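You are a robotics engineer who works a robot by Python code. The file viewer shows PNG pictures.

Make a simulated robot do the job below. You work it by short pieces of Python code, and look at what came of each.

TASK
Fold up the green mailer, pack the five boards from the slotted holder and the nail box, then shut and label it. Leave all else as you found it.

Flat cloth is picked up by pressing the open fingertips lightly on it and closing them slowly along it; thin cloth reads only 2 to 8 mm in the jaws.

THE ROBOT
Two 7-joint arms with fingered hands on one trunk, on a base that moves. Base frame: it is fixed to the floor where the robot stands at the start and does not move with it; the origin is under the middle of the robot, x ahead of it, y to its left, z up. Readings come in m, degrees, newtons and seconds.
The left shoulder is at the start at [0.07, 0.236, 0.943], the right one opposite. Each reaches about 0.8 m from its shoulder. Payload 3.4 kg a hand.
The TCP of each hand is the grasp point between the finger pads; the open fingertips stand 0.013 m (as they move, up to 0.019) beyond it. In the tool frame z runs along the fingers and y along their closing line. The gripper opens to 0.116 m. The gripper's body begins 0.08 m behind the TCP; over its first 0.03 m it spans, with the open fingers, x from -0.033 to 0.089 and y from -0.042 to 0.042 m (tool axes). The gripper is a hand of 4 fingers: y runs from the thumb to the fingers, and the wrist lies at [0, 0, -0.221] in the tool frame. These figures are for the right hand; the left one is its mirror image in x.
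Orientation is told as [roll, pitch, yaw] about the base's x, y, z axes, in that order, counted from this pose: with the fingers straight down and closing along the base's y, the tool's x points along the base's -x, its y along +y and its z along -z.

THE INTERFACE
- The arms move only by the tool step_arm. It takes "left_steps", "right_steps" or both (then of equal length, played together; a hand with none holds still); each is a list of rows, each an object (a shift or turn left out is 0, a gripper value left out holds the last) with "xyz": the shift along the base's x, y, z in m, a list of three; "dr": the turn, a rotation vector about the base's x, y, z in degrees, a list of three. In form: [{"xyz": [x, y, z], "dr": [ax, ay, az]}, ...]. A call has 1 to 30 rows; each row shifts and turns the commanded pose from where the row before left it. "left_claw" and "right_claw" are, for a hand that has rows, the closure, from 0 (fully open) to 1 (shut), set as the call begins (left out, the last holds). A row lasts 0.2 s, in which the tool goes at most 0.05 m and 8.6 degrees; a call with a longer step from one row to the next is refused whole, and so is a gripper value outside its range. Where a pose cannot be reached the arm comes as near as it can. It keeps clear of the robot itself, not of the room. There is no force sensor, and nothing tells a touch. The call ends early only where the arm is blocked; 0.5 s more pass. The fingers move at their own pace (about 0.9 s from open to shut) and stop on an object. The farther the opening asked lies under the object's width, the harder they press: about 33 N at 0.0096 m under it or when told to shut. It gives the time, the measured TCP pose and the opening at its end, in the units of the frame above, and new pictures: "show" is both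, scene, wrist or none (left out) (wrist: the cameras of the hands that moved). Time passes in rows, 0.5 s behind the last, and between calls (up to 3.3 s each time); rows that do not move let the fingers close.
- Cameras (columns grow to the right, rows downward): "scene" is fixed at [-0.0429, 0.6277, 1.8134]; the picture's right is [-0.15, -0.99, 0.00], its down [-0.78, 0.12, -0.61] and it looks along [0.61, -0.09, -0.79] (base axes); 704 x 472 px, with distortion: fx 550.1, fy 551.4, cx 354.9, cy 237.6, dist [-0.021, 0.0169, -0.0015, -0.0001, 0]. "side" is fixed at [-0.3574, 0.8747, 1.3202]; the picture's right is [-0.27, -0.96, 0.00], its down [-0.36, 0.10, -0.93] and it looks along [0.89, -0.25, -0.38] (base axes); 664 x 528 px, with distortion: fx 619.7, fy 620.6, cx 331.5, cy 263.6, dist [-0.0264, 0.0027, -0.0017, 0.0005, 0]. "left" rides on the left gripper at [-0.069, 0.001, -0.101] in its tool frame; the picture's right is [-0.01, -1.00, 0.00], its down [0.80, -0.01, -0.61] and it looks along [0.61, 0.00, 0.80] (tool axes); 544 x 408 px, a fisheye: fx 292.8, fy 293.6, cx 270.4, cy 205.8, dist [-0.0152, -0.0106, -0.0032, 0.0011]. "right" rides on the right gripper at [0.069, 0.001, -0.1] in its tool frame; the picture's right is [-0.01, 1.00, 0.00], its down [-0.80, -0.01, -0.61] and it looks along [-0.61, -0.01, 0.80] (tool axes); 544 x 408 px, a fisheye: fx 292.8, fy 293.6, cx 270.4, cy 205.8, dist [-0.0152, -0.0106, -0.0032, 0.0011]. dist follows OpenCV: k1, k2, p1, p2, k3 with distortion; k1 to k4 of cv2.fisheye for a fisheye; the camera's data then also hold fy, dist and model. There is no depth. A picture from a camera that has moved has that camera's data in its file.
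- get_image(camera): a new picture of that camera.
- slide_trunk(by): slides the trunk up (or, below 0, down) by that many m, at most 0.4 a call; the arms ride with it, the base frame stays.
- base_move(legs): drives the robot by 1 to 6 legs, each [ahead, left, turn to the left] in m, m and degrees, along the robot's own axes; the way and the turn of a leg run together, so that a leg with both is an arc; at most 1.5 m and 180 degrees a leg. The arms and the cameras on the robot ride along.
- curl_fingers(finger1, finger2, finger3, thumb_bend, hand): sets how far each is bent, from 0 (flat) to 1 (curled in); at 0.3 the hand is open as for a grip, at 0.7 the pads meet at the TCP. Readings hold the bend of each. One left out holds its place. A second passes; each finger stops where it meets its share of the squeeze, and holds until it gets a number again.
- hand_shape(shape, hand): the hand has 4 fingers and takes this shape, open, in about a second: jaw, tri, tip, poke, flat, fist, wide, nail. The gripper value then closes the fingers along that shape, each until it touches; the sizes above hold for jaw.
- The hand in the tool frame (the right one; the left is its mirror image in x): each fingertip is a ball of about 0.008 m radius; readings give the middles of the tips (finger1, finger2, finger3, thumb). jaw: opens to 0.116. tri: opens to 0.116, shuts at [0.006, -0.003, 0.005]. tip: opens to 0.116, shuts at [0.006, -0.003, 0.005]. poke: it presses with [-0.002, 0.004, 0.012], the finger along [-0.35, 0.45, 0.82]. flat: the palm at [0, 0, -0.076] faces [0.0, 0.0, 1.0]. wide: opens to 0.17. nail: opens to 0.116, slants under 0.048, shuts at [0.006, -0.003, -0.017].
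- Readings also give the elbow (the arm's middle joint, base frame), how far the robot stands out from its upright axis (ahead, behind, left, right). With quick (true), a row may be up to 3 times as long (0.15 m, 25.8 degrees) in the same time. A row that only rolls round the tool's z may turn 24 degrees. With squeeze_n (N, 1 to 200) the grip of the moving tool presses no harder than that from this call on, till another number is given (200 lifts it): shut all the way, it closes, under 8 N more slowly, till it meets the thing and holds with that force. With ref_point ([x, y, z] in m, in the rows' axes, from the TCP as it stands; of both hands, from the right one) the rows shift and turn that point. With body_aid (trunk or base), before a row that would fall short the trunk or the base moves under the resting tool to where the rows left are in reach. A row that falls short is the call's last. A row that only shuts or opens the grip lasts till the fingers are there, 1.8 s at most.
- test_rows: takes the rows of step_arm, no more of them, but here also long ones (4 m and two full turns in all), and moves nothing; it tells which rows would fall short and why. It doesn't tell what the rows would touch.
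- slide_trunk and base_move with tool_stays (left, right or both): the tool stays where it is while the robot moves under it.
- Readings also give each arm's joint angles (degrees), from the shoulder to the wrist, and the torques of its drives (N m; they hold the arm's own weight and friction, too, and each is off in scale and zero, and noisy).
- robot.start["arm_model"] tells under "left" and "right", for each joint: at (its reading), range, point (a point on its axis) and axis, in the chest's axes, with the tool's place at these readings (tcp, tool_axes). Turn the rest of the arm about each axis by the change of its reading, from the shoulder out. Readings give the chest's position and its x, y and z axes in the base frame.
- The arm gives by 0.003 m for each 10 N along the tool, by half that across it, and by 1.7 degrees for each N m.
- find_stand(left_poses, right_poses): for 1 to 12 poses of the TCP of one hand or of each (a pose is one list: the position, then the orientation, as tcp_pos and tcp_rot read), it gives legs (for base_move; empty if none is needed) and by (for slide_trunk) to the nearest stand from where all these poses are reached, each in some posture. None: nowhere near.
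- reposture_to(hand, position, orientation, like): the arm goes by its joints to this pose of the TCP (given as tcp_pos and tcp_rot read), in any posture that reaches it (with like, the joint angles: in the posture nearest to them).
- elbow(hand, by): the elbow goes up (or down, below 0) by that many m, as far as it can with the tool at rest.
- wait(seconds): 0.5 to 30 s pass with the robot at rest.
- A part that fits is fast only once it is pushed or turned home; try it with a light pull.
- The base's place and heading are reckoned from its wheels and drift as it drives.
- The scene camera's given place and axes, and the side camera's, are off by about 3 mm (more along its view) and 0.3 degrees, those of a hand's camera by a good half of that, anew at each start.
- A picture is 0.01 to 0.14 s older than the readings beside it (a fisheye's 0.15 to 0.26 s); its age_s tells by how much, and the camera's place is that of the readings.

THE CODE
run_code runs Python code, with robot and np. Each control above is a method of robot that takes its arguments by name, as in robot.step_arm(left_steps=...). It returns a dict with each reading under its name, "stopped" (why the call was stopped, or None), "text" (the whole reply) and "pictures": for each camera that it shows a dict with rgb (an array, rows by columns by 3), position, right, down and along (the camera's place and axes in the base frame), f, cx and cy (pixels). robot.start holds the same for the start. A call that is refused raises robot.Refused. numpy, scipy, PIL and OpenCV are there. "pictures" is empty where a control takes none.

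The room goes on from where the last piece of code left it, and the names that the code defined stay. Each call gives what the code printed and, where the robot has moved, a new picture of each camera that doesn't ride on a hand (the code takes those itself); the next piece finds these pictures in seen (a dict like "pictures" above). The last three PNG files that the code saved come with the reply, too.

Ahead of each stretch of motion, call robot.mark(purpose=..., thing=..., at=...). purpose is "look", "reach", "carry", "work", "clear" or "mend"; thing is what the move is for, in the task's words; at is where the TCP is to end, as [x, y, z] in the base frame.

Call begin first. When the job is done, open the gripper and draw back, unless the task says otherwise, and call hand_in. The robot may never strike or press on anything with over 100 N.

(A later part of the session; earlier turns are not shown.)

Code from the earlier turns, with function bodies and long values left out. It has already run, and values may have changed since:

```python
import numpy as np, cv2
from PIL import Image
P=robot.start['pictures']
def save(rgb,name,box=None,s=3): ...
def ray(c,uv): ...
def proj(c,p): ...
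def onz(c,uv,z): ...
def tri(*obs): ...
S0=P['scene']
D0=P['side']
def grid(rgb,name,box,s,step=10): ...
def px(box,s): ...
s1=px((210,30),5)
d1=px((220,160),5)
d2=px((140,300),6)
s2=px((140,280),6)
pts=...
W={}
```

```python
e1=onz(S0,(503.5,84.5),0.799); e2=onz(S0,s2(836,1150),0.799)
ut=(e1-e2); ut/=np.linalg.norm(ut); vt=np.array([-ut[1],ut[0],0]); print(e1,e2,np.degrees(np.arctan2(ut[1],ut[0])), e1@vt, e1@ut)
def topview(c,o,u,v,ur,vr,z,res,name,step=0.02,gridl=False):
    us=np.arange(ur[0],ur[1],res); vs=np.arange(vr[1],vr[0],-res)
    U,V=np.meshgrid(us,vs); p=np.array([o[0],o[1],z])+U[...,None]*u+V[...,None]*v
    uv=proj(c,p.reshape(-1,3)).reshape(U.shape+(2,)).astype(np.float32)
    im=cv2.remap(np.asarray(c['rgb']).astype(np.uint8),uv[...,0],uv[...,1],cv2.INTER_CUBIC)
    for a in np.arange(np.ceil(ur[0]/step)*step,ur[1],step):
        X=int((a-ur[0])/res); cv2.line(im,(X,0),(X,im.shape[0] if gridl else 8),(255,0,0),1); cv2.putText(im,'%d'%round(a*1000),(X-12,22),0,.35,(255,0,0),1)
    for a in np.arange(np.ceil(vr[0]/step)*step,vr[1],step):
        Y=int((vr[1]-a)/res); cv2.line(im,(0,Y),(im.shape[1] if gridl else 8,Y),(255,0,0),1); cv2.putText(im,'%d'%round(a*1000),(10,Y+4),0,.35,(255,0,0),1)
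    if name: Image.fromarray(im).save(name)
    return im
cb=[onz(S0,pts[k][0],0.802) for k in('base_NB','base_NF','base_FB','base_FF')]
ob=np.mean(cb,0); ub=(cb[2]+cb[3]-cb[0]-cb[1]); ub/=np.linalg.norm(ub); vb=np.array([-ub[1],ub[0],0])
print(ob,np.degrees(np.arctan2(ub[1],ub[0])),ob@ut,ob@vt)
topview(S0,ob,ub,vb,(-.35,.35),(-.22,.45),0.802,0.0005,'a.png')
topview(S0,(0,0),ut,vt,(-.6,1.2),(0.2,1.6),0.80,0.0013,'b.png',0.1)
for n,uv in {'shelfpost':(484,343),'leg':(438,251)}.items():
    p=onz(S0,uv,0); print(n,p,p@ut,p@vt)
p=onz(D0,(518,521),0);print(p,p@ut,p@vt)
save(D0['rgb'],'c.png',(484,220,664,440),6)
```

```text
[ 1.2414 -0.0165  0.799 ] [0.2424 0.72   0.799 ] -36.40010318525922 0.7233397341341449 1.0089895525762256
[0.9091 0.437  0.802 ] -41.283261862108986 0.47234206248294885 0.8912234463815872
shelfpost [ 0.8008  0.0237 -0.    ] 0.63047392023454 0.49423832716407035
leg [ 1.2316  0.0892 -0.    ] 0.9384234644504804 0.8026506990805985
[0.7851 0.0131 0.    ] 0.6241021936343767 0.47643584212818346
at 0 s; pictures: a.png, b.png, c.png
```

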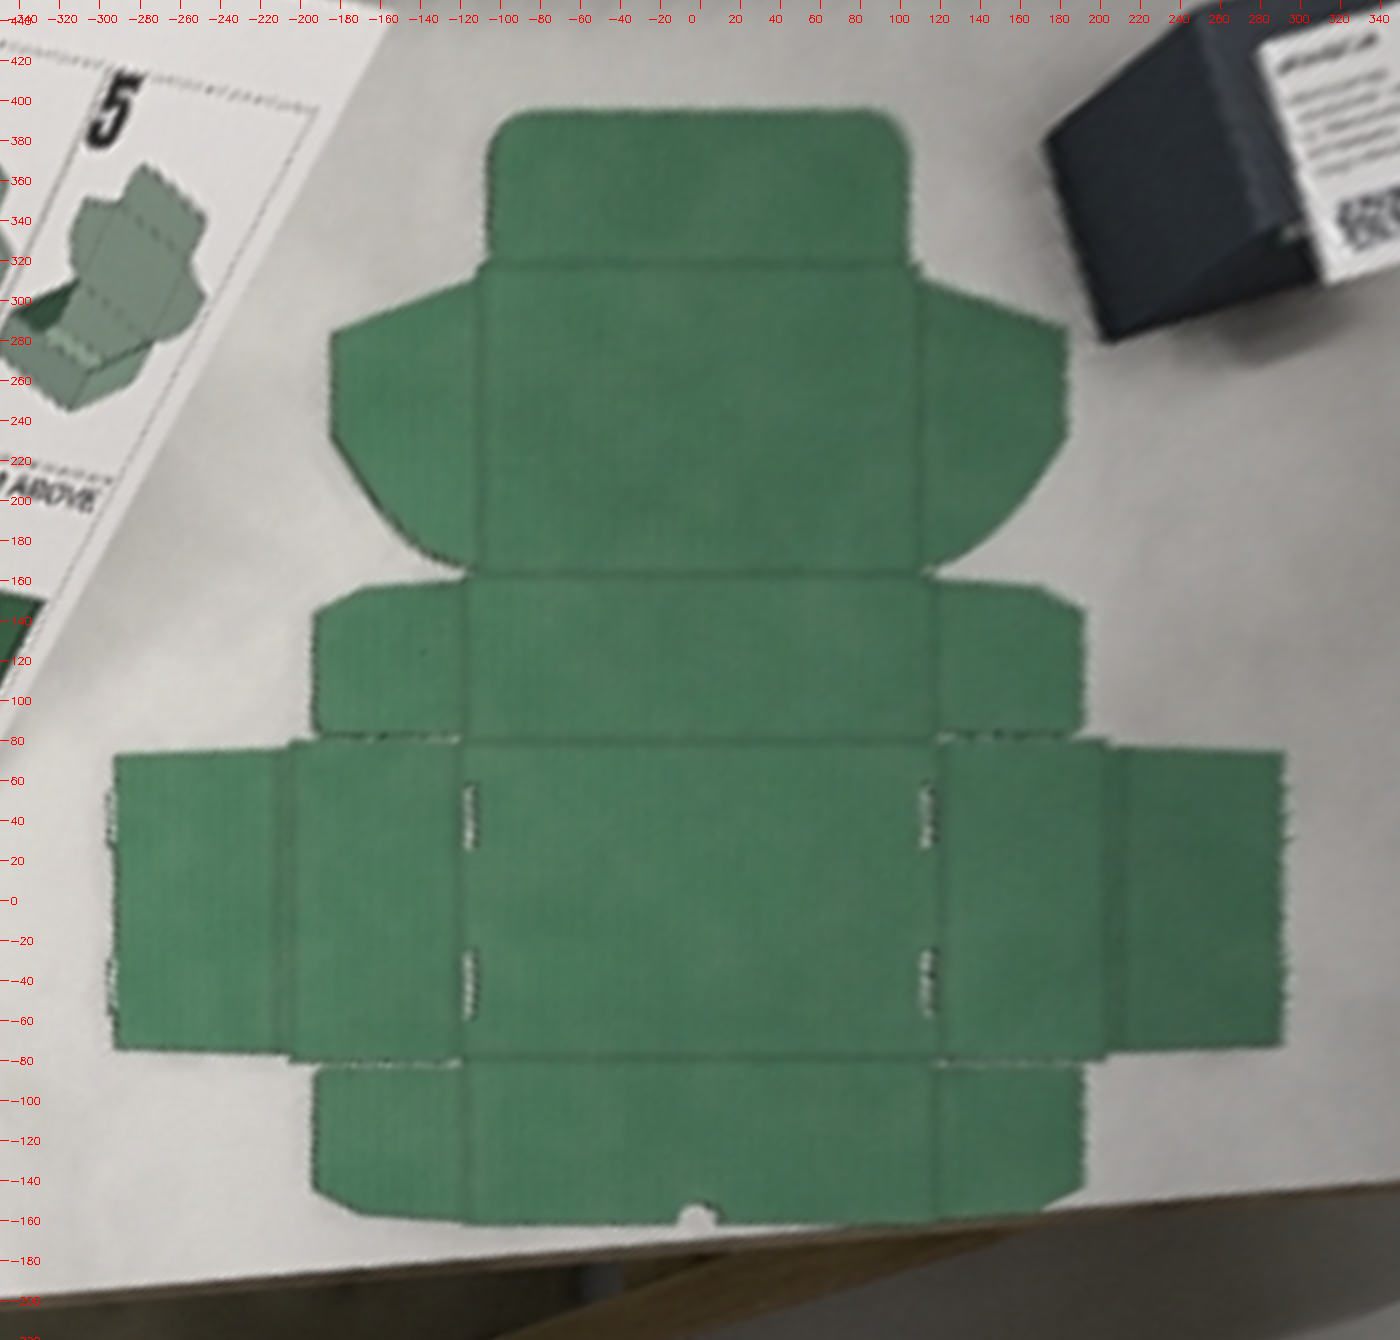

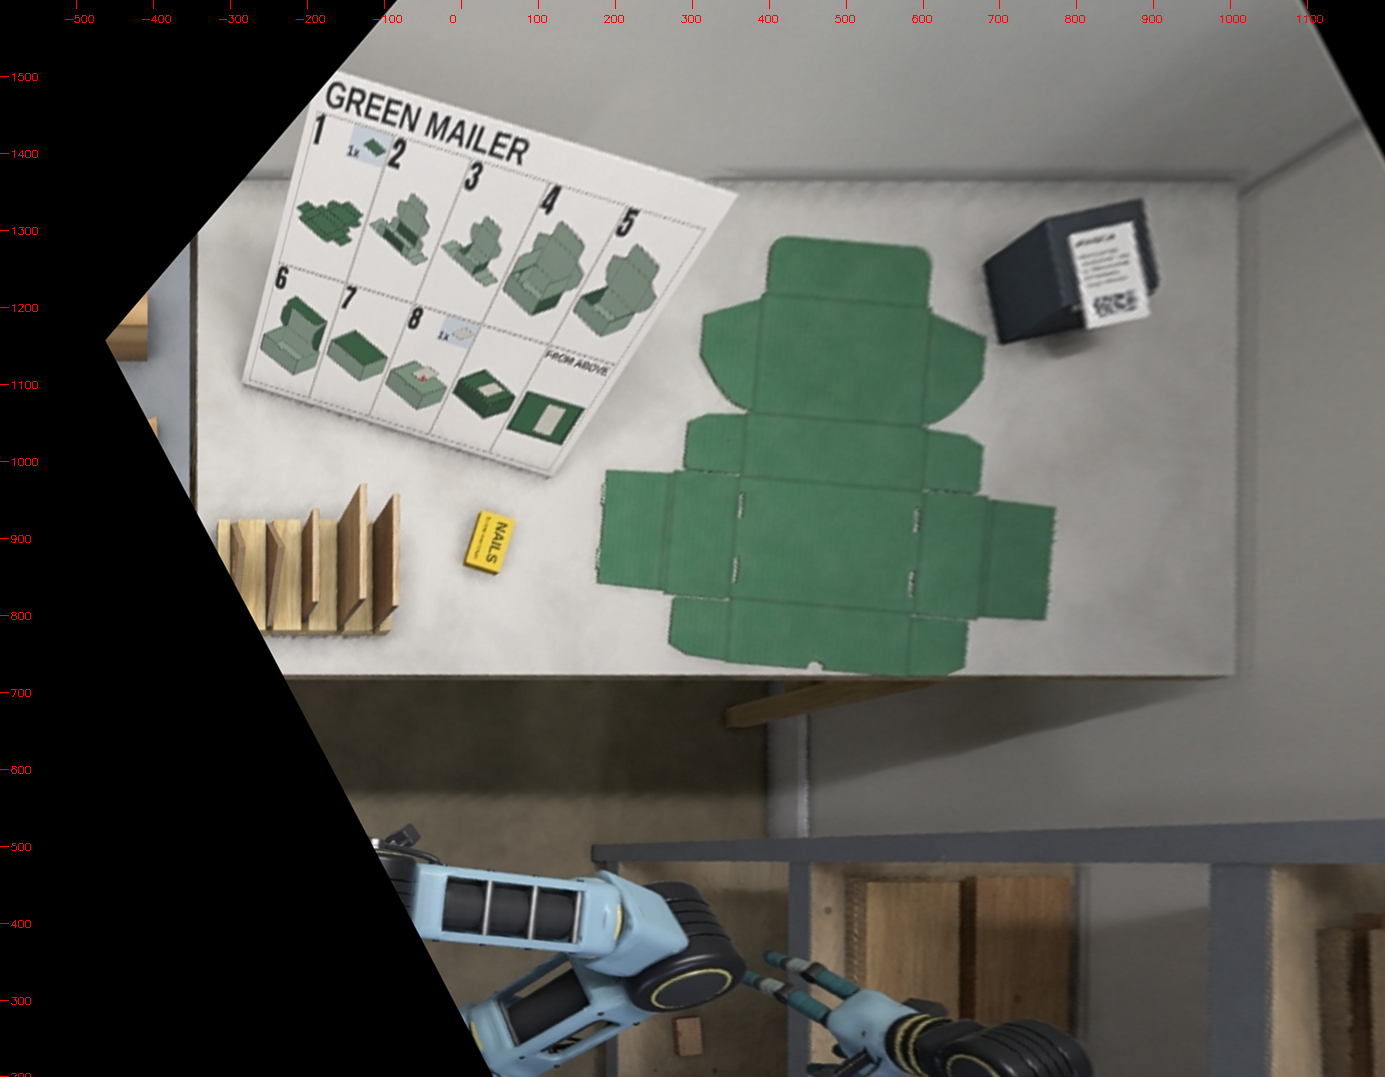

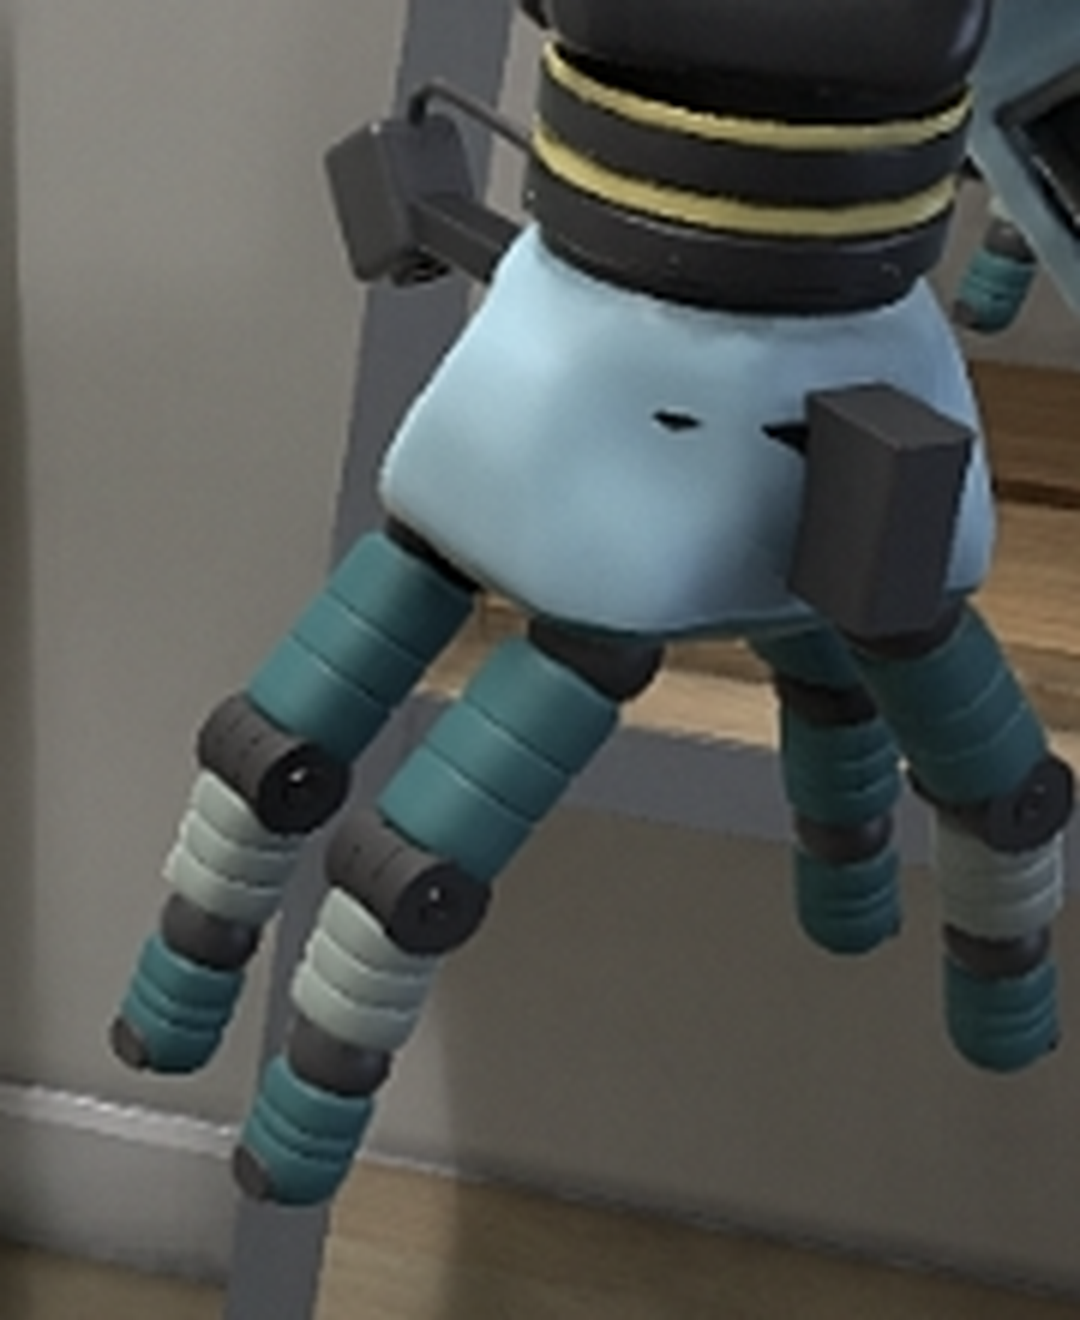

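```python
save(P['left']['rgb'],'a.png',None,2.3);save(P['right']['rgb'],'b.png',None,2.3)
save(S0['rgb'],'c.png',(404,150,704,472),4)
import inspect
print([m for m in dir(robot) if not m.startswith('_')])
```

```text
['Refused', 'start']
at 0 s; pictures: a.png, b.png, c.png
```

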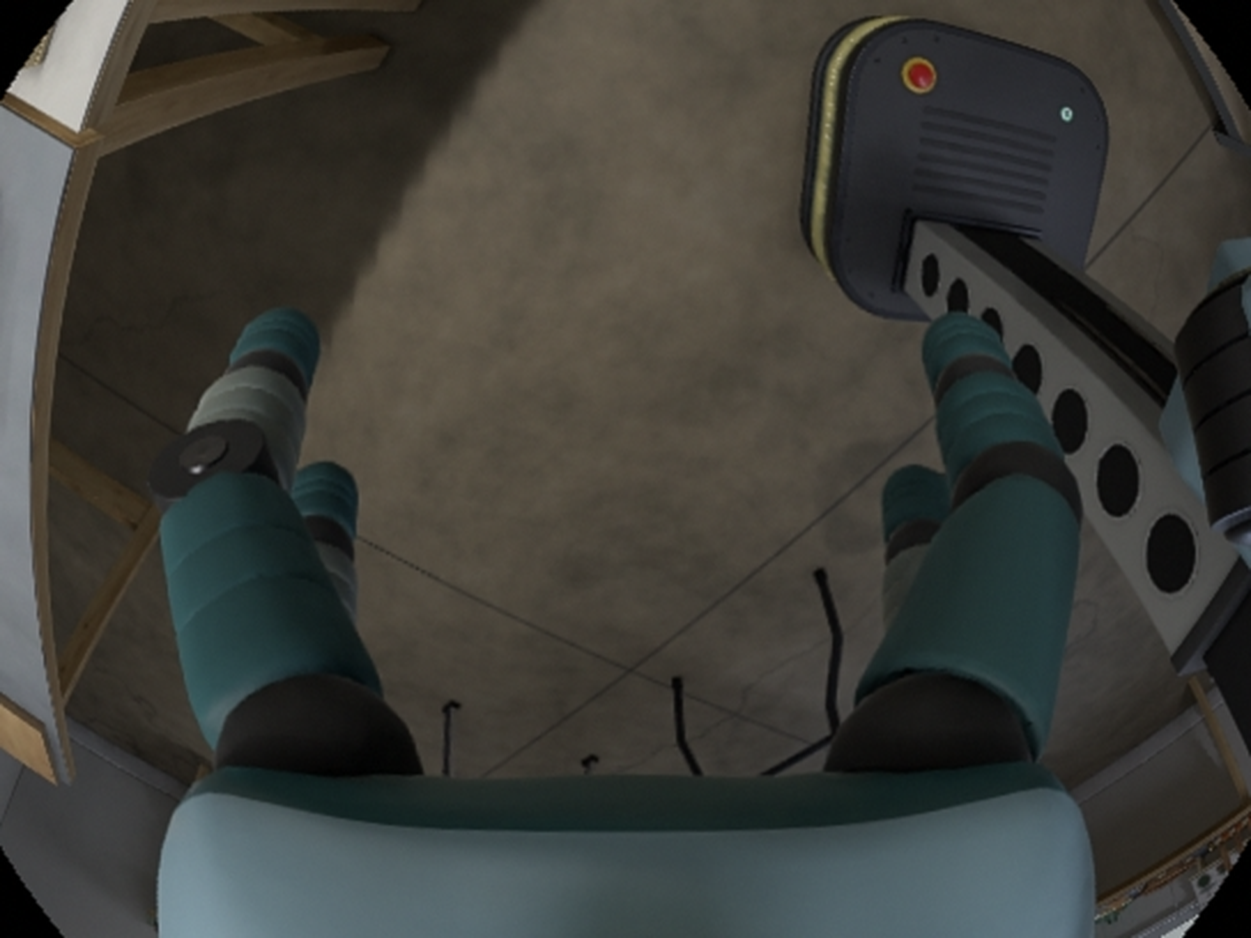

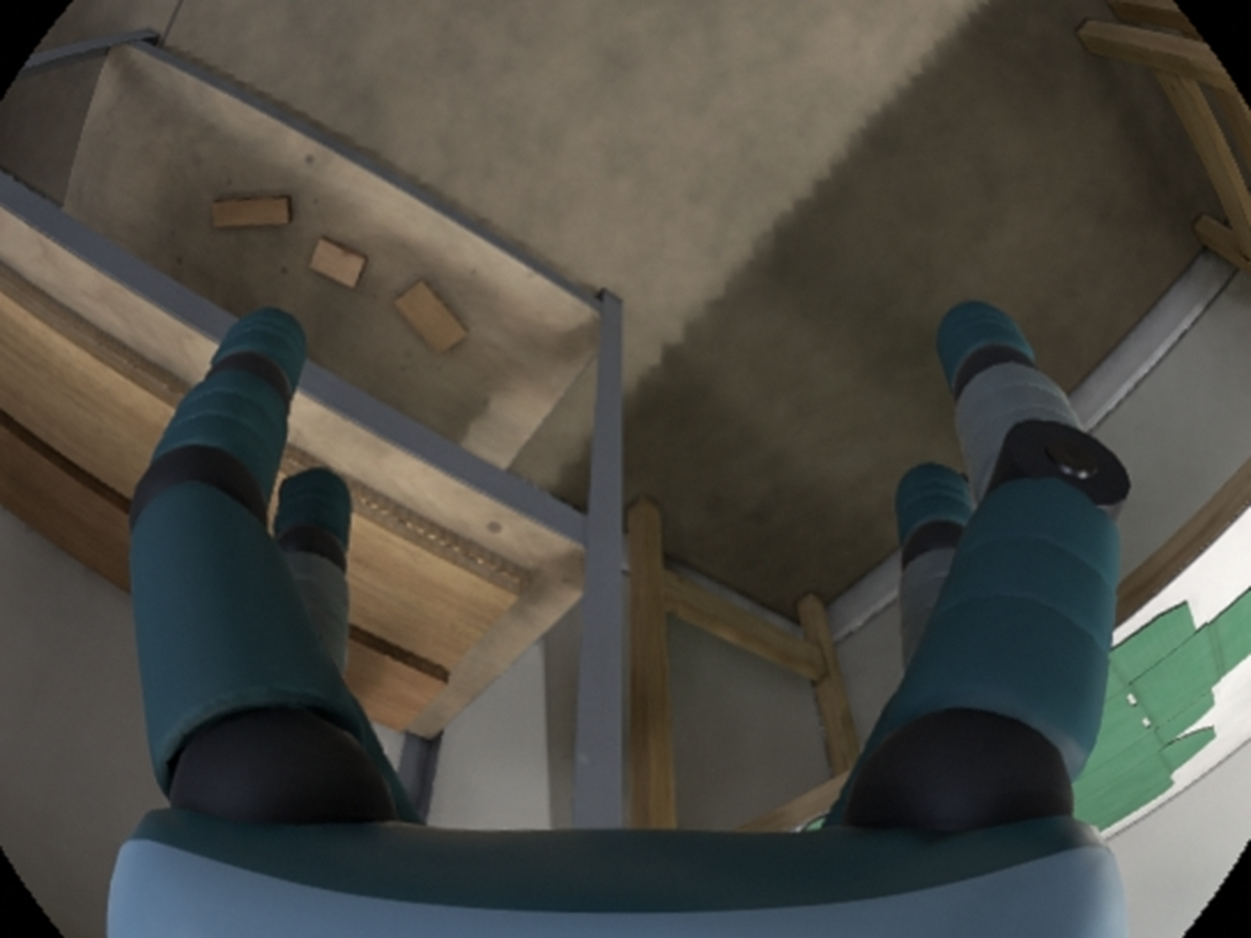

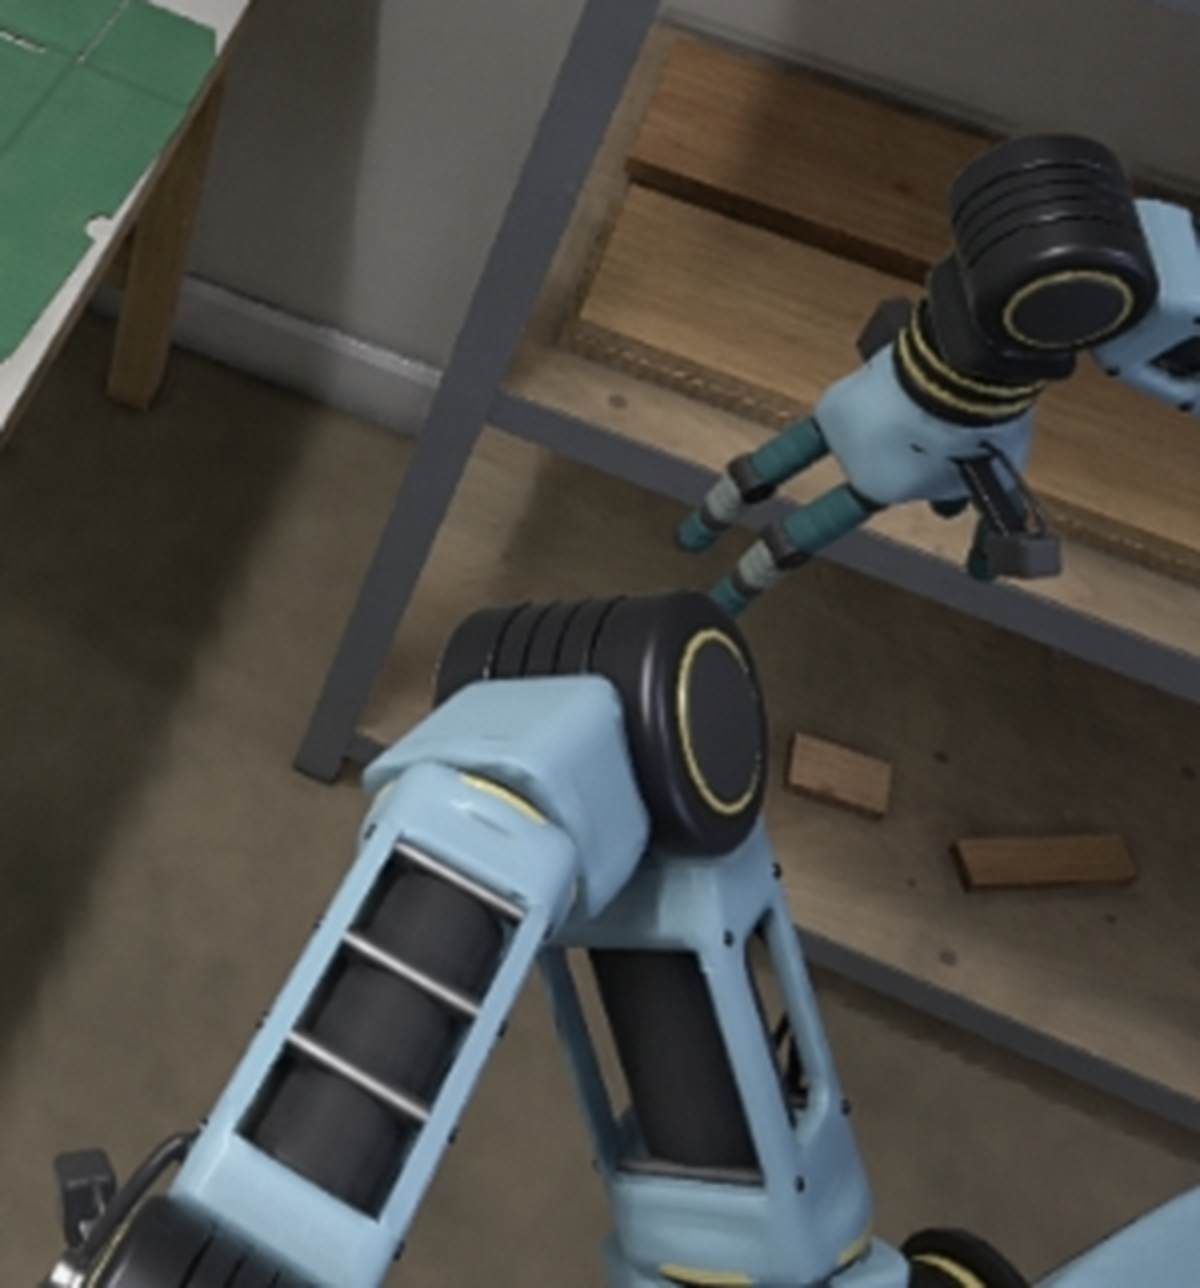

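```python
from scipy.spatial.transform import Rotation as Rot, Slerp
from scipy.optimize import least_squares
L0=P['left'];R0=P['right']
q=lambda x,y:(x/2.3-.5,y/2.3-.5)
for z in(0.0,0.15,0.2,0.25):
    print(z,[onz(L0,q(*a),z)[:2].round(3) for a in[(803,150),(900,18),(1000,42),(1108,150),(900,318),(908,215),(895,288),(1040,235)]])
# column edges
for a in[(1235,570),(1175,655),(1180,345)]:
    d=ray(L0,q(*a));o=L0['position'];print([ (o+d*((y-o[1])/d[1])).round(3) for y in(0.04,0.06)])
for n,obs in {'post':[(S0,(404+297/4-.5,150+768/4-.5)),(R0,q(622,300))],'post2':[(S0,(404+335/4-.5,150+783/4-.5)),(R0,q(603,289)),(D0,(526,522))],'shelfedge':[(S0,(404+500/4-.5,150+392/4-.5)),(R0,q(583,545))]}.items():
    p,r=tri(*obs);print(n,p,p@ut,p@vt,r)
p=onz(R0,q(603,289),0);print(p@ut,p@vt);p=onz(R0,q(155,33),0);print(p@ut,p@vt)
p=onz(R0,q(1078,32),0);print('left leg',p@ut,p@vt)
p,r=tri((S0,(200.5,150.5)),(D0,(207,163.5)));print('sheet top right',p@ut,p@vt,p[2],r)
p,r=tri((S0,(95.5,399.5)),(D0,(62,421.5)));print('sheet bot left',p@ut,p@vt,p[2],r)
for k in ('label1','label2','label3','label4','b1_r','b2_l','b2_r','b3_l','b3_r','b4_top','b5_top','hold_corner','nail_far','sheet_corner'): print(k,round(W[k]@ut,3),round(W[k]@vt,3),W[k][2].round(3))
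AM=robot.start['arm_model']
def fk(h,qd,full=False):
    m=AM[h];R=np.eye(3);t=np.zeros(3);ps=[]
    for i in range(7):
        a=np.array(m['axis'][i]);a=a/np.linalg.norm(a);p=np.array(m['point'][i]);ps.append(R@p+t)
        Ri=Rot.from_rotvec(a*np.radians(qd[i]-m['at'][i])).as_matrix()
        t=t+R@(p-Ri@p);R=R@Ri
    T=R@np.array(m['tcp'])+t;RT=R@np.array(m['tool_axes']).T
    return (T,RT,np.array(ps)) if full else (T,RT)
for h in('left','right'):
    T,RT,ps=fk(h,np.zeros(7),True);print(h,T,RT,ps,sep='\n')
```

```text
0.0 [array([-0.025,  0.207]), array([0.226, 0.061]), array([ 0.229, -0.13 ]), array([ 0.089, -0.412]), array([-0.316, -0.017]), array([-0.118,  0.005]), array([-0.257,  0.006]), array([-0.114, -0.284])]
0.15 [array([-0.002,  0.247]), array([0.215, 0.122]), array([ 0.217, -0.043]), array([ 0.097, -0.285]), array([-0.252,  0.055]), array([-0.081,  0.074]), array([-0.202,  0.074]), array([-0.078, -0.175])]
0.2 [array([0.006, 0.261]), array([0.211, 0.142]), array([ 0.213, -0.014]), array([ 0.099, -0.243]), array([-0.231,  0.079]), array([-0.069,  0.096]), array([-0.183,  0.097]), array([-0.066, -0.139])]
0.25 [array([0.014, 0.274]), array([0.207, 0.162]), array([0.209, 0.015]), array([ 0.102, -0.201]), array([-0.209,  0.102]), array([-0.057,  0.119]), array([-0.164,  0.119]), array([-0.054, -0.103])]
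[array([-0.112,  0.04 ,  0.857]), array([-0.101,  0.06 ,  0.867])]
[array([-0.21 ,  0.04 ,  0.856]), array([-0.195,  0.06 ,  0.866])]
[array([-0.01 ,  0.04 ,  0.699]), array([-0.004,  0.06 ,  0.716])]
post [ 0.822   0.0322 -0.0376] 0.6425267842350683 0.5137258893502354 [array([0.5, 1.3]), array([0.2, 1.3])]
post2 [ 0.7827  0.0028 -0.0011] 0.6283602903338729 0.46672985902440406 [array([3.7, 1.5]), array([0.5, 0.3]), array([-4.3, -1. ])]
shelfedge [ 0.8102 -0.0024  0.5633] 0.6535389182302827 0.4788805806158899 [array([ 0.1, -0.5]), array([ 0.2, -0.6])]
0.627899307352186 0.4642317280123759
0.6217157113719312 -0.4751828150681215
left leg -0.27792405173952517 0.7824489545768906
sheet top right 0.1583597964124976 1.1118270697742938 1.0659860071110416 [array([3.5, 1. ]), array([-3.5, -1.4])]
sheet bot left -0.2837968426243431 1.0953023040721885 0.8021560032174054 [array([3.3, 0.3]), array([-4.3, -1.2])]
label1 0.77 1.237 0.879
label2 0.796 1.126 0.877
label3 0.724 1.112 0.874
label4 0.701 1.225 0.875
b1_r -0.12 0.773 0.906
b2_l -0.165 0.902 0.929
b2_r -0.165 0.773 0.928
b3_l -0.211 0.892 0.89
b3_r -0.211 0.783 0.89
b4_top -0.255 0.838 0.917
b5_top -0.298 0.841 0.912
hold_corner -0.317 0.908 0.825
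nail_far 0.064 0.911 0.813
sheet_corner 0.114 0.969 0.803
left
[ 0.0697  0.2359 -0.7978]
[[-0.      1.      0.0023]
 [ 1.      0.      0.0012]
 [ 0.0012  0.0023 -1.    ]]
[[ 0.0679  0.168   0.0005]
 [ 0.0678  0.2349  0.0006]
 [ 0.0681  0.2349 -0.0814]
 [ 0.0972  0.2353 -0.2728]
 [ 0.0688  0.2354 -0.3699]
 [ 0.0692  0.2356 -0.5764]
 [ 0.0693  0.2357 -0.6314]]
right
[ 0.0696 -0.2363 -0.7985]
[[-0.      1.      0.0022]
 [ 1.      0.      0.0014]
 [ 0.0014  0.0022 -1.    ]]
[[ 0.0679 -0.1704  0.    ]
 [ 0.0679 -0.2373 -0.0001]
 [ 0.0681 -0.2372 -0.0821]
 [ 0.0972 -0.237  -0.2735]
 [ 0.0687 -0.2369 -0.3707]
 [ 0.0691 -0.2365 -0.5771]
 [ 0.0692 -0.2365 -0.6321]]
at 0 s; pictures: none, as the robot has not moved
```

```python
def nrm(v): v=np.array(v,float); return v/np.linalg.norm(v)
def frame(d,y):
    z=nrm(d); y=np.array(y,float); y=nrm(y-z*(y@z)); return np.stack([np.cross(y,z),y,z],1)
RDOWN=np.diag([-1.,1,-1])
def rpy2R(r): return Rot.from_euler('xyz',r,degrees=True).as_matrix()@RDOWN
def R2rpy(R): return Rot.from_matrix(R@RDOWN.T).as_euler('xyz',degrees=True)
# fast FK
AX={h:np.array([nrm(a) for a in AM[h]['axis']]) for h in AM};PT={h:np.array(AM[h]['point']) for h in AM}
RG=np.array(AM['left']['range'])
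def rod(a,t):
    K=np.array([[0,-a[2],a[1]],[a[2],0,-a[0]],[-a[1],a[0],0]]);return np.eye(3)+np.sin(t)*K+(1-np.cos(t))*K@K
def fkj(h,qd):
    R=np.eye(3);t=np.zeros(3);ps=[];ax=[]
    for i in range(7):
        a=AX[h][i];p=PT[h][i];ps.append(R@p+t);ax.append(R@a)
        Ri=rod(a,np.radians(qd[i]-AM[h]['at'][i]));t=t+R@(p-Ri@p);R=R@Ri
    T=R@np.array(AM[h]['tcp'])+t;RT=R@np.array(AM[h]['tool_axes']).T
    ps=np.array(ps);ax=np.array(ax)
    J=np.vstack([np.cross(ax,T-ps).T,ax.T]);return T,RT,ps,J
def ik(h,T,R,q0,it=60,center=0.0):
    q=np.array(q0,float)
    for k in range(it):
        t,r,ps,J=fkj(h,q);e=np.r_[T-t,Rot.from_matrix(R@r.T).as_rotvec()*0.2];Jw=J.copy();Jw[3:]*=0.2
        if np.linalg.norm(e)<2e-4 and (center==0 or k>25):break
        Ji=Jw.T@np.linalg.inv(Jw@Jw.T+1e-4*np.eye(6));dq=Ji@e
        if center:
            m=np.minimum(q-RG[:,0],RG[:,1]-q);g=np.sign(RG.mean(1)-q)*np.exp(-m/15)
            dq+= (np.eye(7)-np.linalg.pinv(Jw)@Jw)@g*center*(k<it-8)
        dq=np.degrees(dq);dq*=min(1,20/max(abs(dq).max(),1e-9));q=np.clip(q+dq,RG[:,0],RG[:,1])
    t,r,ps,J=fkj(h,q);e=np.r_[T-t,Rot.from_matrix(R@r.T).as_rotvec()*0.2]
    return q,np.linalg.norm(e),ps
Z=np.array([0,0,1.]);Bm=np.stack([ub,vb,Z],1);O=np.array([ob[0],ob[1],0.80])
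poses={'R hold':('right',(0.04,0.02,0.013),(0,0,-1),(-1,0,0)),
'L front':('left',(-0.05,-0.165,0.01),(0,1,-1),(0,1,1)),
'R front':('right',(0.05,-0.165,0.01),(0,1,-1),(0,1,1)),
'L hold':('left',(-0.04,-0.0,0.013),(0,0,-1),(1,0,0)),
'R ear':('right',(0.175,0.12,0.01),(-1,0,-1),(-1,0,1)),
'R ear2':('right',(0.175,0.07,0.045),(-1,0,-1),(0,-1,0)),
'R side':('right',(0.29,0,0.01),(-1,0,-1),(-1,0,1)),
'R top':('right',(0.12,0,0.17),(0,0,-1),(-1,0,0)),
'R in':('right',(0.11,0,0.02),(0,0,-1),(-1,0,0)),
'L ear':('left',(-0.175,0.12,0.01),(1,0,-1),(1,0,1)),
'L ear2':('left',(-0.175,0.07,0.045),(1,0,-1),(0,-1,0)),
'L side':('left',(-0.29,0,0.01),(1,0,-1),(1,0,1)),
'L top':('left',(-0.12,0,0.17),(0,0,-1),(1,0,0)),
'L in':('left',(-0.11,0,0.02),(0,0,-1),(1,0,0))}
seeds=[[30,30,-30,80,60,-60,0],[30,40,-30,80,-60,60,0],[40,60,0,70,0,50,0],[30,30,30,80,-60,-60,0],[30,30,30,80,60,60,0],[10,20,0,80,0,-40,0]]
def evalstand(u,v,dh,z):
    c=u*ut+v*vt+z*Z;hd=np.arctan2(vt[1],vt[0])+np.radians(dh);C=Rot.from_euler('z',hd).as_matrix()
    print('stand',u,v,dh,z)
    for n,(h,p,d,y) in poses.items():
        T=C.T@(O+Bm@np.array(p)-c);R=C.T@Bm@frame(d,y);best=None
        for s in seeds:
            q,e,ps=ik(h,T,R,s,50,0.3)
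            m=np.minimum(q-RG[:,0],RG[:,1]-q)[:6].min()
            sc=m-e*1e4
            if best is None or sc>best[0]: best=(sc,q,e,C@ps[3]+c)
        el=best[3];print('  %-8s'%n,round(best[0]),best[1].round(0),'elbow uvz',np.round([el@ut,el@vt,el[2]],2))
evalstand(0.31,0.52,-5,1.25);evalstand(0.31,0.58,-5,1.25)
```

```text
stand 0.31 0.52 -5 1.25
  R hold   32 [ 41.  43. -70. 103.  53. -82. -34.] elbow uvz [0.73 0.7  1.09]
  L front  24 [-20.   1. -74.  98. -63. -78.  77.] elbow uvz [0.1  0.52 0.99]
  R front  12 [-38.  53. -52. 132. -54. -62.  90.] elbow uvz [0.75 0.45 1.09]
  L hold   20 [ 53.  -3. -87.  72.  53. -83. -14.] elbow uvz [0.14 0.82 1.09]
  R ear    34 [ 46.  40. -58.  36. -65.  78.  66.] elbow uvz [0.72 0.73 1.1 ]
  R ear2   50 [ 51.  62. -81.  68. -47.  65. -18.] elbow uvz [0.79 0.67 1.16]
  R side   34 [ 24.  62. -45.  52. -58.  81.  57.] elbow uvz [0.79 0.62 1.12]
  R top    20 [ 56.  67. -64. 124.  76. -92. -36.] elbow uvz [0.8  0.66 1.19]
  R in     34 [  31.   55.  -59.  110. -126.   81.  139.] elbow uvz [0.77 0.65 1.11]
  L ear    51 [ 44.  28. -66.  64. -79.  54. 101.] elbow uvz [-0.01  0.8   1.08]
  L ear2   57 [ 38.  38. -63.  87. -87.  53.  25.] elbow uvz [-0.05  0.77  1.08]
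  L side   49 [ 23.  58. -58.  95. -75.  49.  97.] elbow uvz [-0.13  0.71  1.1 ]
  L top    28 [ 82.  18. -93. 103.  82. -87.  -4.] elbow uvz [0.05 0.88 1.21]
  L in     30 [ 52.  12. -85.  88.  53. -85. -14.] elbow uvz [0.07 0.83 1.09]
stand 0.31 0.58 -5 1.25
  R hold   28 [  26.   47.  -61.  116. -135.   87.  148.] elbow uvz [0.74 0.71 1.07]
  L front  24 [-27.   1. -78.  95. -71. -80.  83.] elbow uvz [0.09 0.55 1.  ]
  R front  13 [-38.  57. -63. 130. -65. -69. 101.] elbow uvz [0.76 0.51 1.11]
  L hold   22 [ 50.  -1. -90.  83.  50. -86.  -5.] elbow uvz [0.13 0.87 1.07]
  R ear    44 [ 32.  55. -53.  62. -63.  71.  72.] elbow uvz [0.77 0.72 1.11]
  R ear2   55 [ 36.  72. -68.  83. -50.  60. -17.] elbow uvz [0.81 0.68 1.17]
  R side   39 [ -0.  69. -29.  66. -55.  76.  55.] elbow uvz [0.8  0.63 1.14]
  R top    6 [  37.   75.  -48.  138. -106.   92.  147.] elbow uvz [0.82 0.67 1.19]
  R in     22 [  17.   62.  -53.  122. -131.   80.  143.] elbow uvz [0.79 0.67 1.11]
  L ear    59 [ 37.  36. -67.  82. -86.  48. 111.] elbow uvz [-0.05  0.83  1.07]
  L ear2   43 [ 29.  44. -61. 101. -96.  49.  33.] elbow uvz [-0.08  0.8   1.07]
  L side   37 [ 14.  65. -57. 107. -78.  41.  99.] elbow uvz [-0.15  0.74  1.12]
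  L top    29 [ 83.  17. -95. 114.  81. -86.   8.] elbow uvz [0.05 0.94 1.22]
  L in     28 [ 49.  14. -89.  99.  50. -87.  -5.] elbow uvz [0.06 0.88 1.07]
at 0 s; pictures: none, as the robot has not moved
```

```python
robot.mark(purpose="reach",thing="green mailer",at=[0.80,0.63,1.22])
r=robot.slide_trunk(by=0.30)
r=robot.base_move(legs=[[0.15,0,40]])
print(r['text'])
```

```text
time: 6.9
left_tcp_pos: [-0.1211, 0.4841, 1.28]
left_tcp_rot: [-0.2, 0.2, 39.4]
left_opening: 0.1161
left_shape: jaw
left_bend: [0.3, 0.3, 0.3, 0.3]
left_fingertips: [[-0.0189, 0.0667, 0.0054], [0.0189, 0.0664, 0.0052], [0.0184, -0.066, 0.0044], [-0.0193, -0.0662, 0.0047]]
left_joint angles: [126.6, 5.5, 49.7, 112.6, 41.5, 102.2, 132.8]
left_joint torques: [5.56, -4.11, -4.16, -3.57, -0.1, 0.1, -0.02]
left_elbow: [0.1709, 0.4441, 1.4181]
right_tcp_pos: [0.4514, 0.3616, 1.226]
right_tcp_rot: [-0.2, 0.1, 39.3]
right_opening: 0.1158
right_shape: jaw
right_bend: [0.3, 0.3, 0.3, 0.3]
right_fingertips: [[0.0197, 0.0663, 0.0054], [-0.0188, 0.066, 0.0044], [-0.0196, -0.066, 0.0046], [0.0187, -0.0657, 0.0053]]
right_joint angles: [103.5, 1.1, -67.8, 70.5, 96.0, -115.4, -16.6]
right_joint torques: [15.45, 1.47, 6.94, 0.44, 0.2, 0.03, 0.02]
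right_elbow: [0.531, 0.0956, 1.3177]
trunk travel left (down, up): [-0.748, 0.192]
robot x, y, heading: [0.1345, 0.047, 39.1]
stands out: [0.487, 0.263, 0.574, 0.296]
chest position: [0.1361, 0.0542, 1.2421]
chest axes: [[0.774, 0.6332, -0.0027], [-0.6332, 0.774, -0.0018], [0.0009, 0.0031, 1.0]]
at 7 s; pictures: scene, side
```

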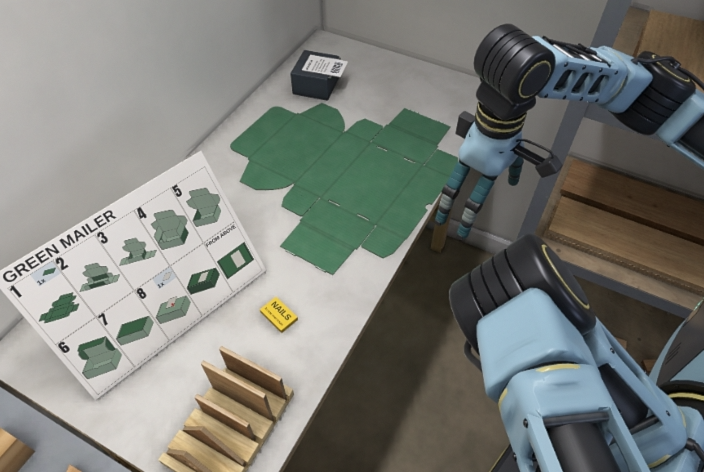

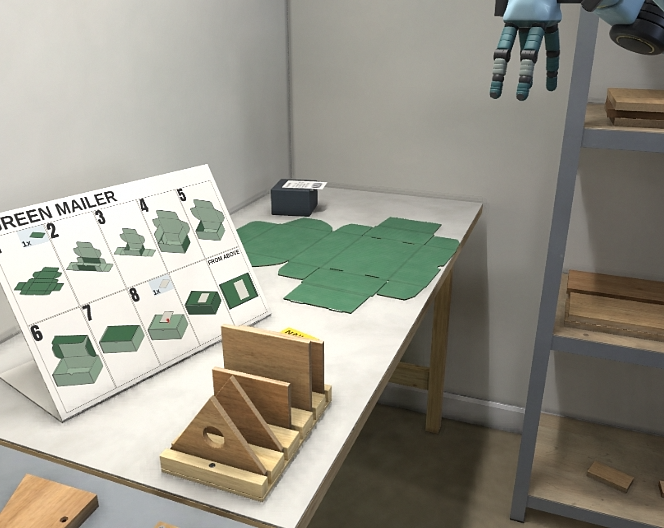

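```python
CAL=[(dict(seen),r,robot.get_image(camera='right')['pictures']['right'])]
def leg(cur,tx,ty,th):
    d=np.array([tx-cur[0],ty-cur[1]]);turn=th-cur[2];a=np.radians(cur[2]+turn/2)
    k=1 if abs(turn)<1e-3 else np.radians(turn/2)/np.sin(np.radians(turn/2))
    return [float(k*(d@[np.cos(a),np.sin(a)])),float(k*(d@[-np.sin(a),np.cos(a)])),float(turn)]
tg=0.305*ut+0.55*vt;lg=leg(r['robot x, y, heading'],tg[0],tg[1],52.6);print(lg)
r=robot.base_move(legs=[lg]);print(r['text'])
Rc=robot.get_image(camera='right')['pictures']['right'];save(Rc['rgb'],'a.png',None,2.3)
Lc=robot.get_image(camera='left')['pictures']['left'];save(Lc['rgb'],'b.png',None,2.3)
```

```text
[0.45976023639233593, -0.16465883975777498, 13.5]
time: 10.6
left_tcp_pos: [0.227, 0.6301, 1.2814]
left_tcp_rot: [-0.2, 0.1, 52.6]
left_opening: 0.1161
left_shape: jaw
left_bend: [0.3, 0.3, 0.3, 0.3]
left_fingertips: [[-0.0189, 0.0667, 0.0054], [0.0189, 0.0664, 0.0052], [0.0184, -0.066, 0.0044], [-0.0193, -0.0662, 0.0047]]
left_joint angles: [126.6, 5.4, 49.7, 112.6, 41.5, 102.2, 132.8]
left_joint torques: [5.78, -3.09, -4.06, -4.07, -0.06, 0.0, -0.02]
left_elbow: [0.5135, 0.6582, 1.4186]
right_tcp_pos: [0.8118, 0.6415, 1.2267]
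right_tcp_rot: [-0.1, 0.1, 52.6]
right_opening: 0.1158
right_shape: jaw
right_bend: [0.3, 0.3, 0.3, 0.3]
right_fingertips: [[0.0197, 0.0663, 0.0054], [-0.0188, 0.066, 0.0044], [-0.0196, -0.066, 0.0046], [0.0187, -0.0657, 0.0053]]
right_joint angles: [103.5, 1.1, -67.8, 70.5, 96.0, -115.4, -16.6]
right_joint torques: [15.77, 1.71, 6.76, 0.8, 0.18, -0.01, 0.04]
right_elbow: [0.9466, 0.4031, 1.317]
trunk travel left (down, up): [-0.748, 0.192]
robot x, y, heading: [0.5741, 0.2642, 52.8]
stands out: [0.488, 0.263, 0.573, 0.297]
chest position: [0.5752, 0.2701, 1.2427]
chest axes: [[0.6075, 0.7943, -0.003], [-0.7943, 0.6075, -0.0011], [0.0009, 0.003, 1.0]]
at 11 s; pictures: scene, side, a.png, b.png
```

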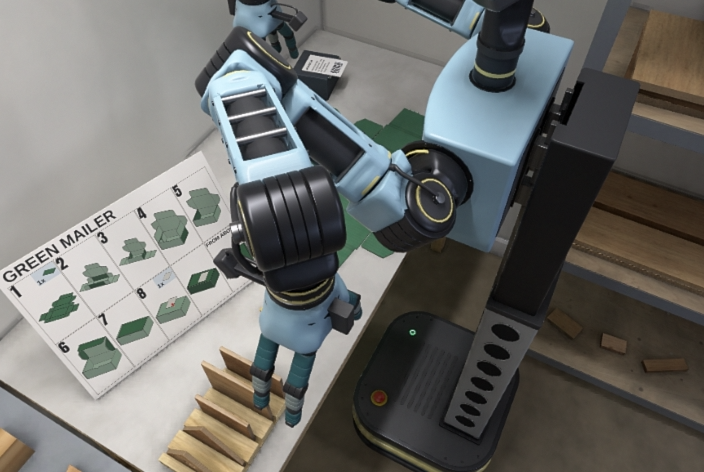

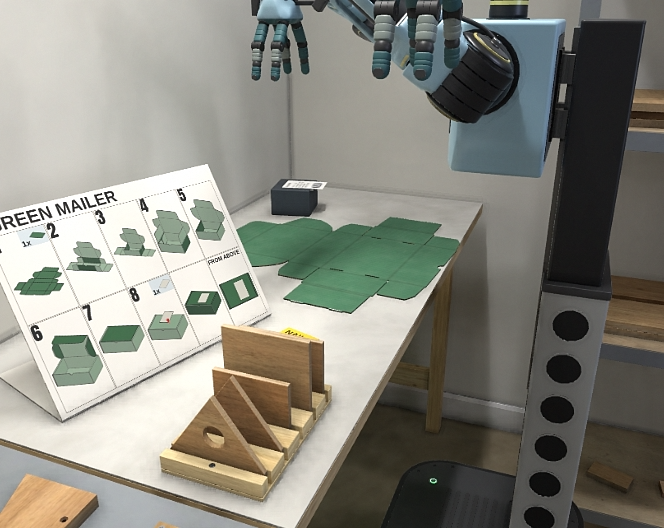

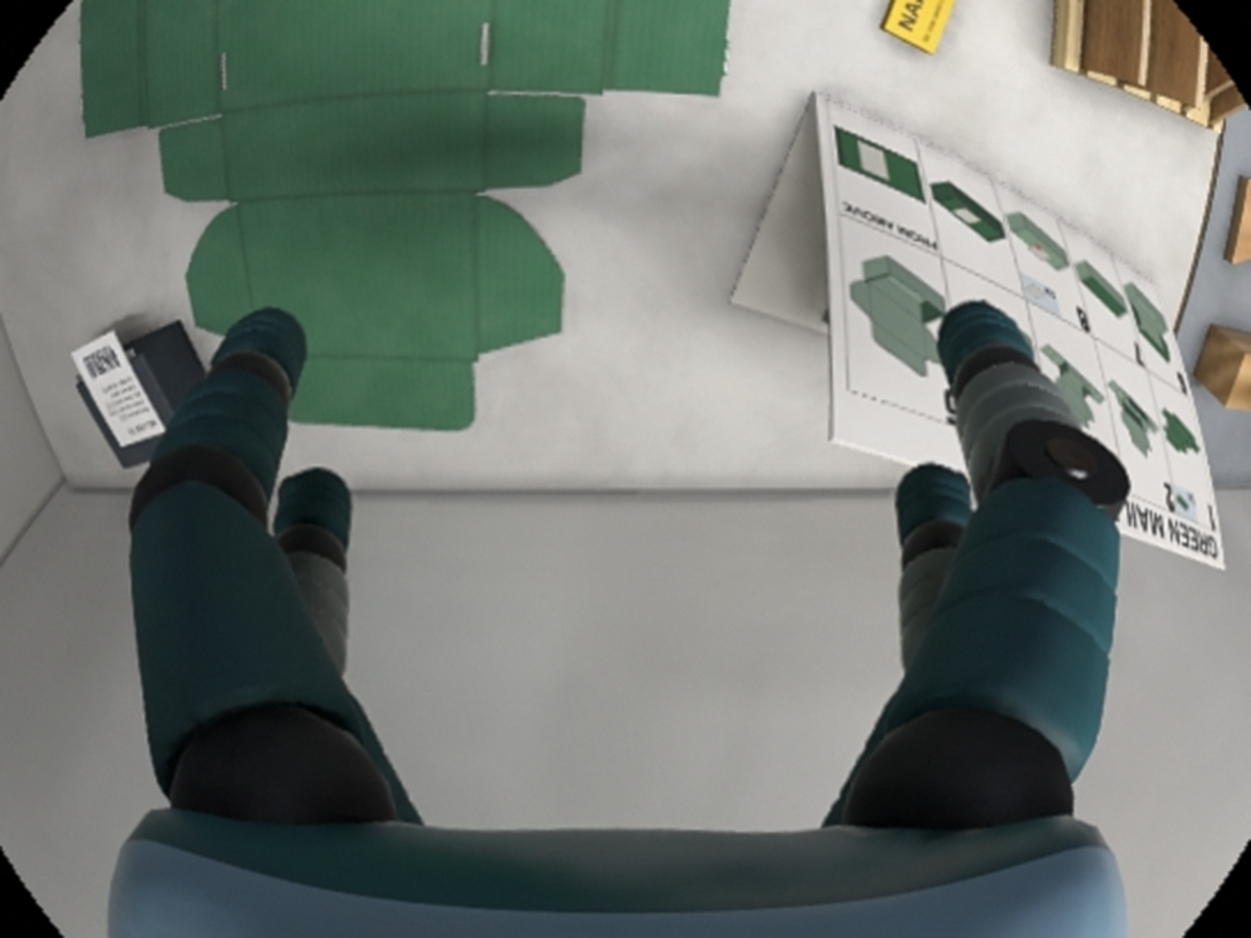

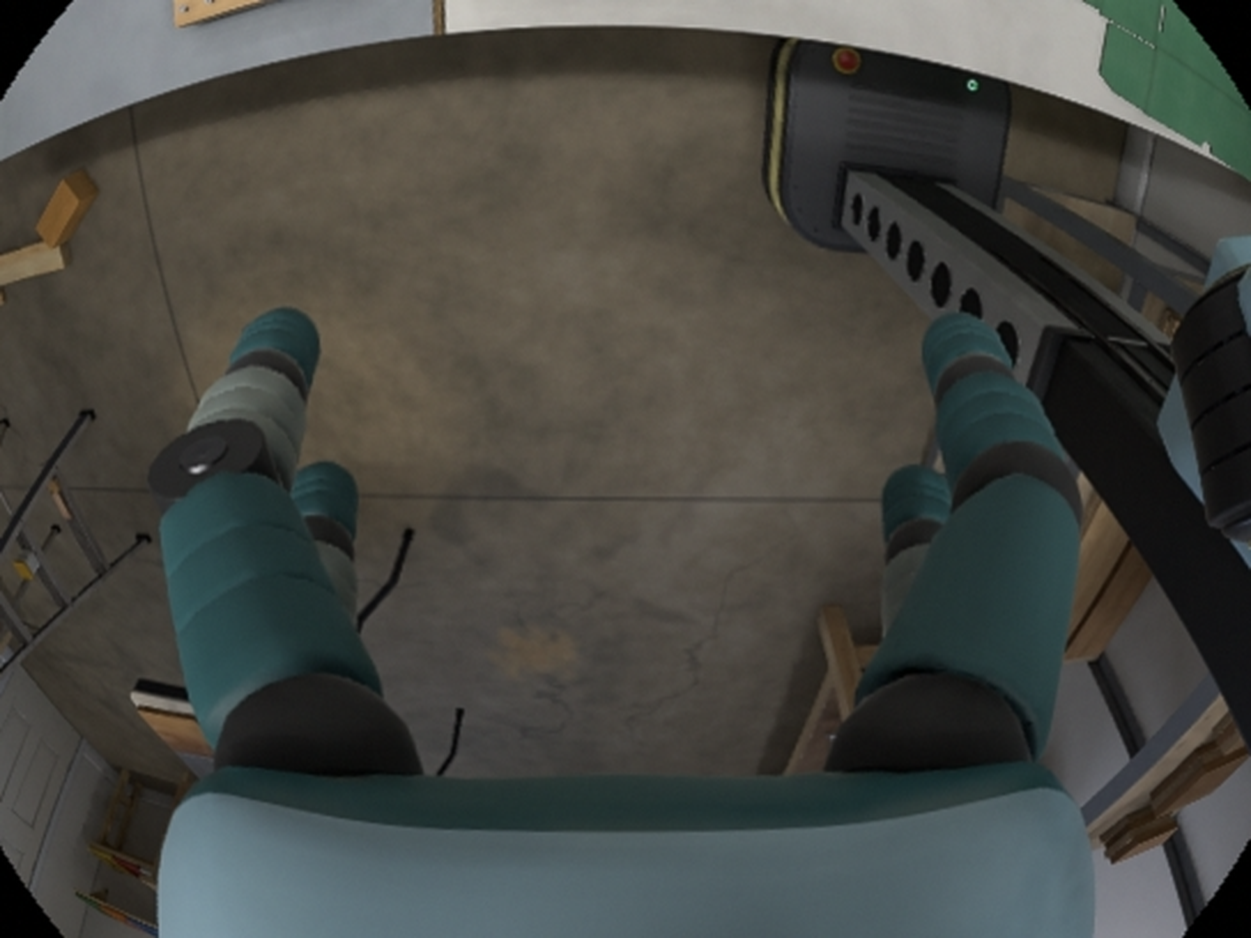

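```python
CAL.append((dict(seen),r,Rc,Lc))
ST=dict(r)
def meas(h,r=None):
    r=r or ST; return np.array(r[h+'_tcp_pos']),rpy2R(r[h+'_tcp_rot'])
CMD={h:meas(h) for h in('left','right')}
def chest(r=None):
    r=r or ST; return np.array(r['chest position']),np.array(r['chest axes']).T
c,C=chest();print(C)
T,RT,ps,J=fkj('right',ST['right_joint angles']);print(C@T+c,C.T@T+c,ST['right_tcp_pos'])
```

```text
[[ 0.6075 -0.7943  0.0009]
 [ 0.7943  0.6075  0.003 ]
 [-0.003  -0.0011  1.    ]]
[0.8112 0.64   1.2283] [ 0.8704 -0.0546  1.2301] [0.8118, 0.6415, 1.2267]
at 11 s; pictures: none, as the robot has not moved
```

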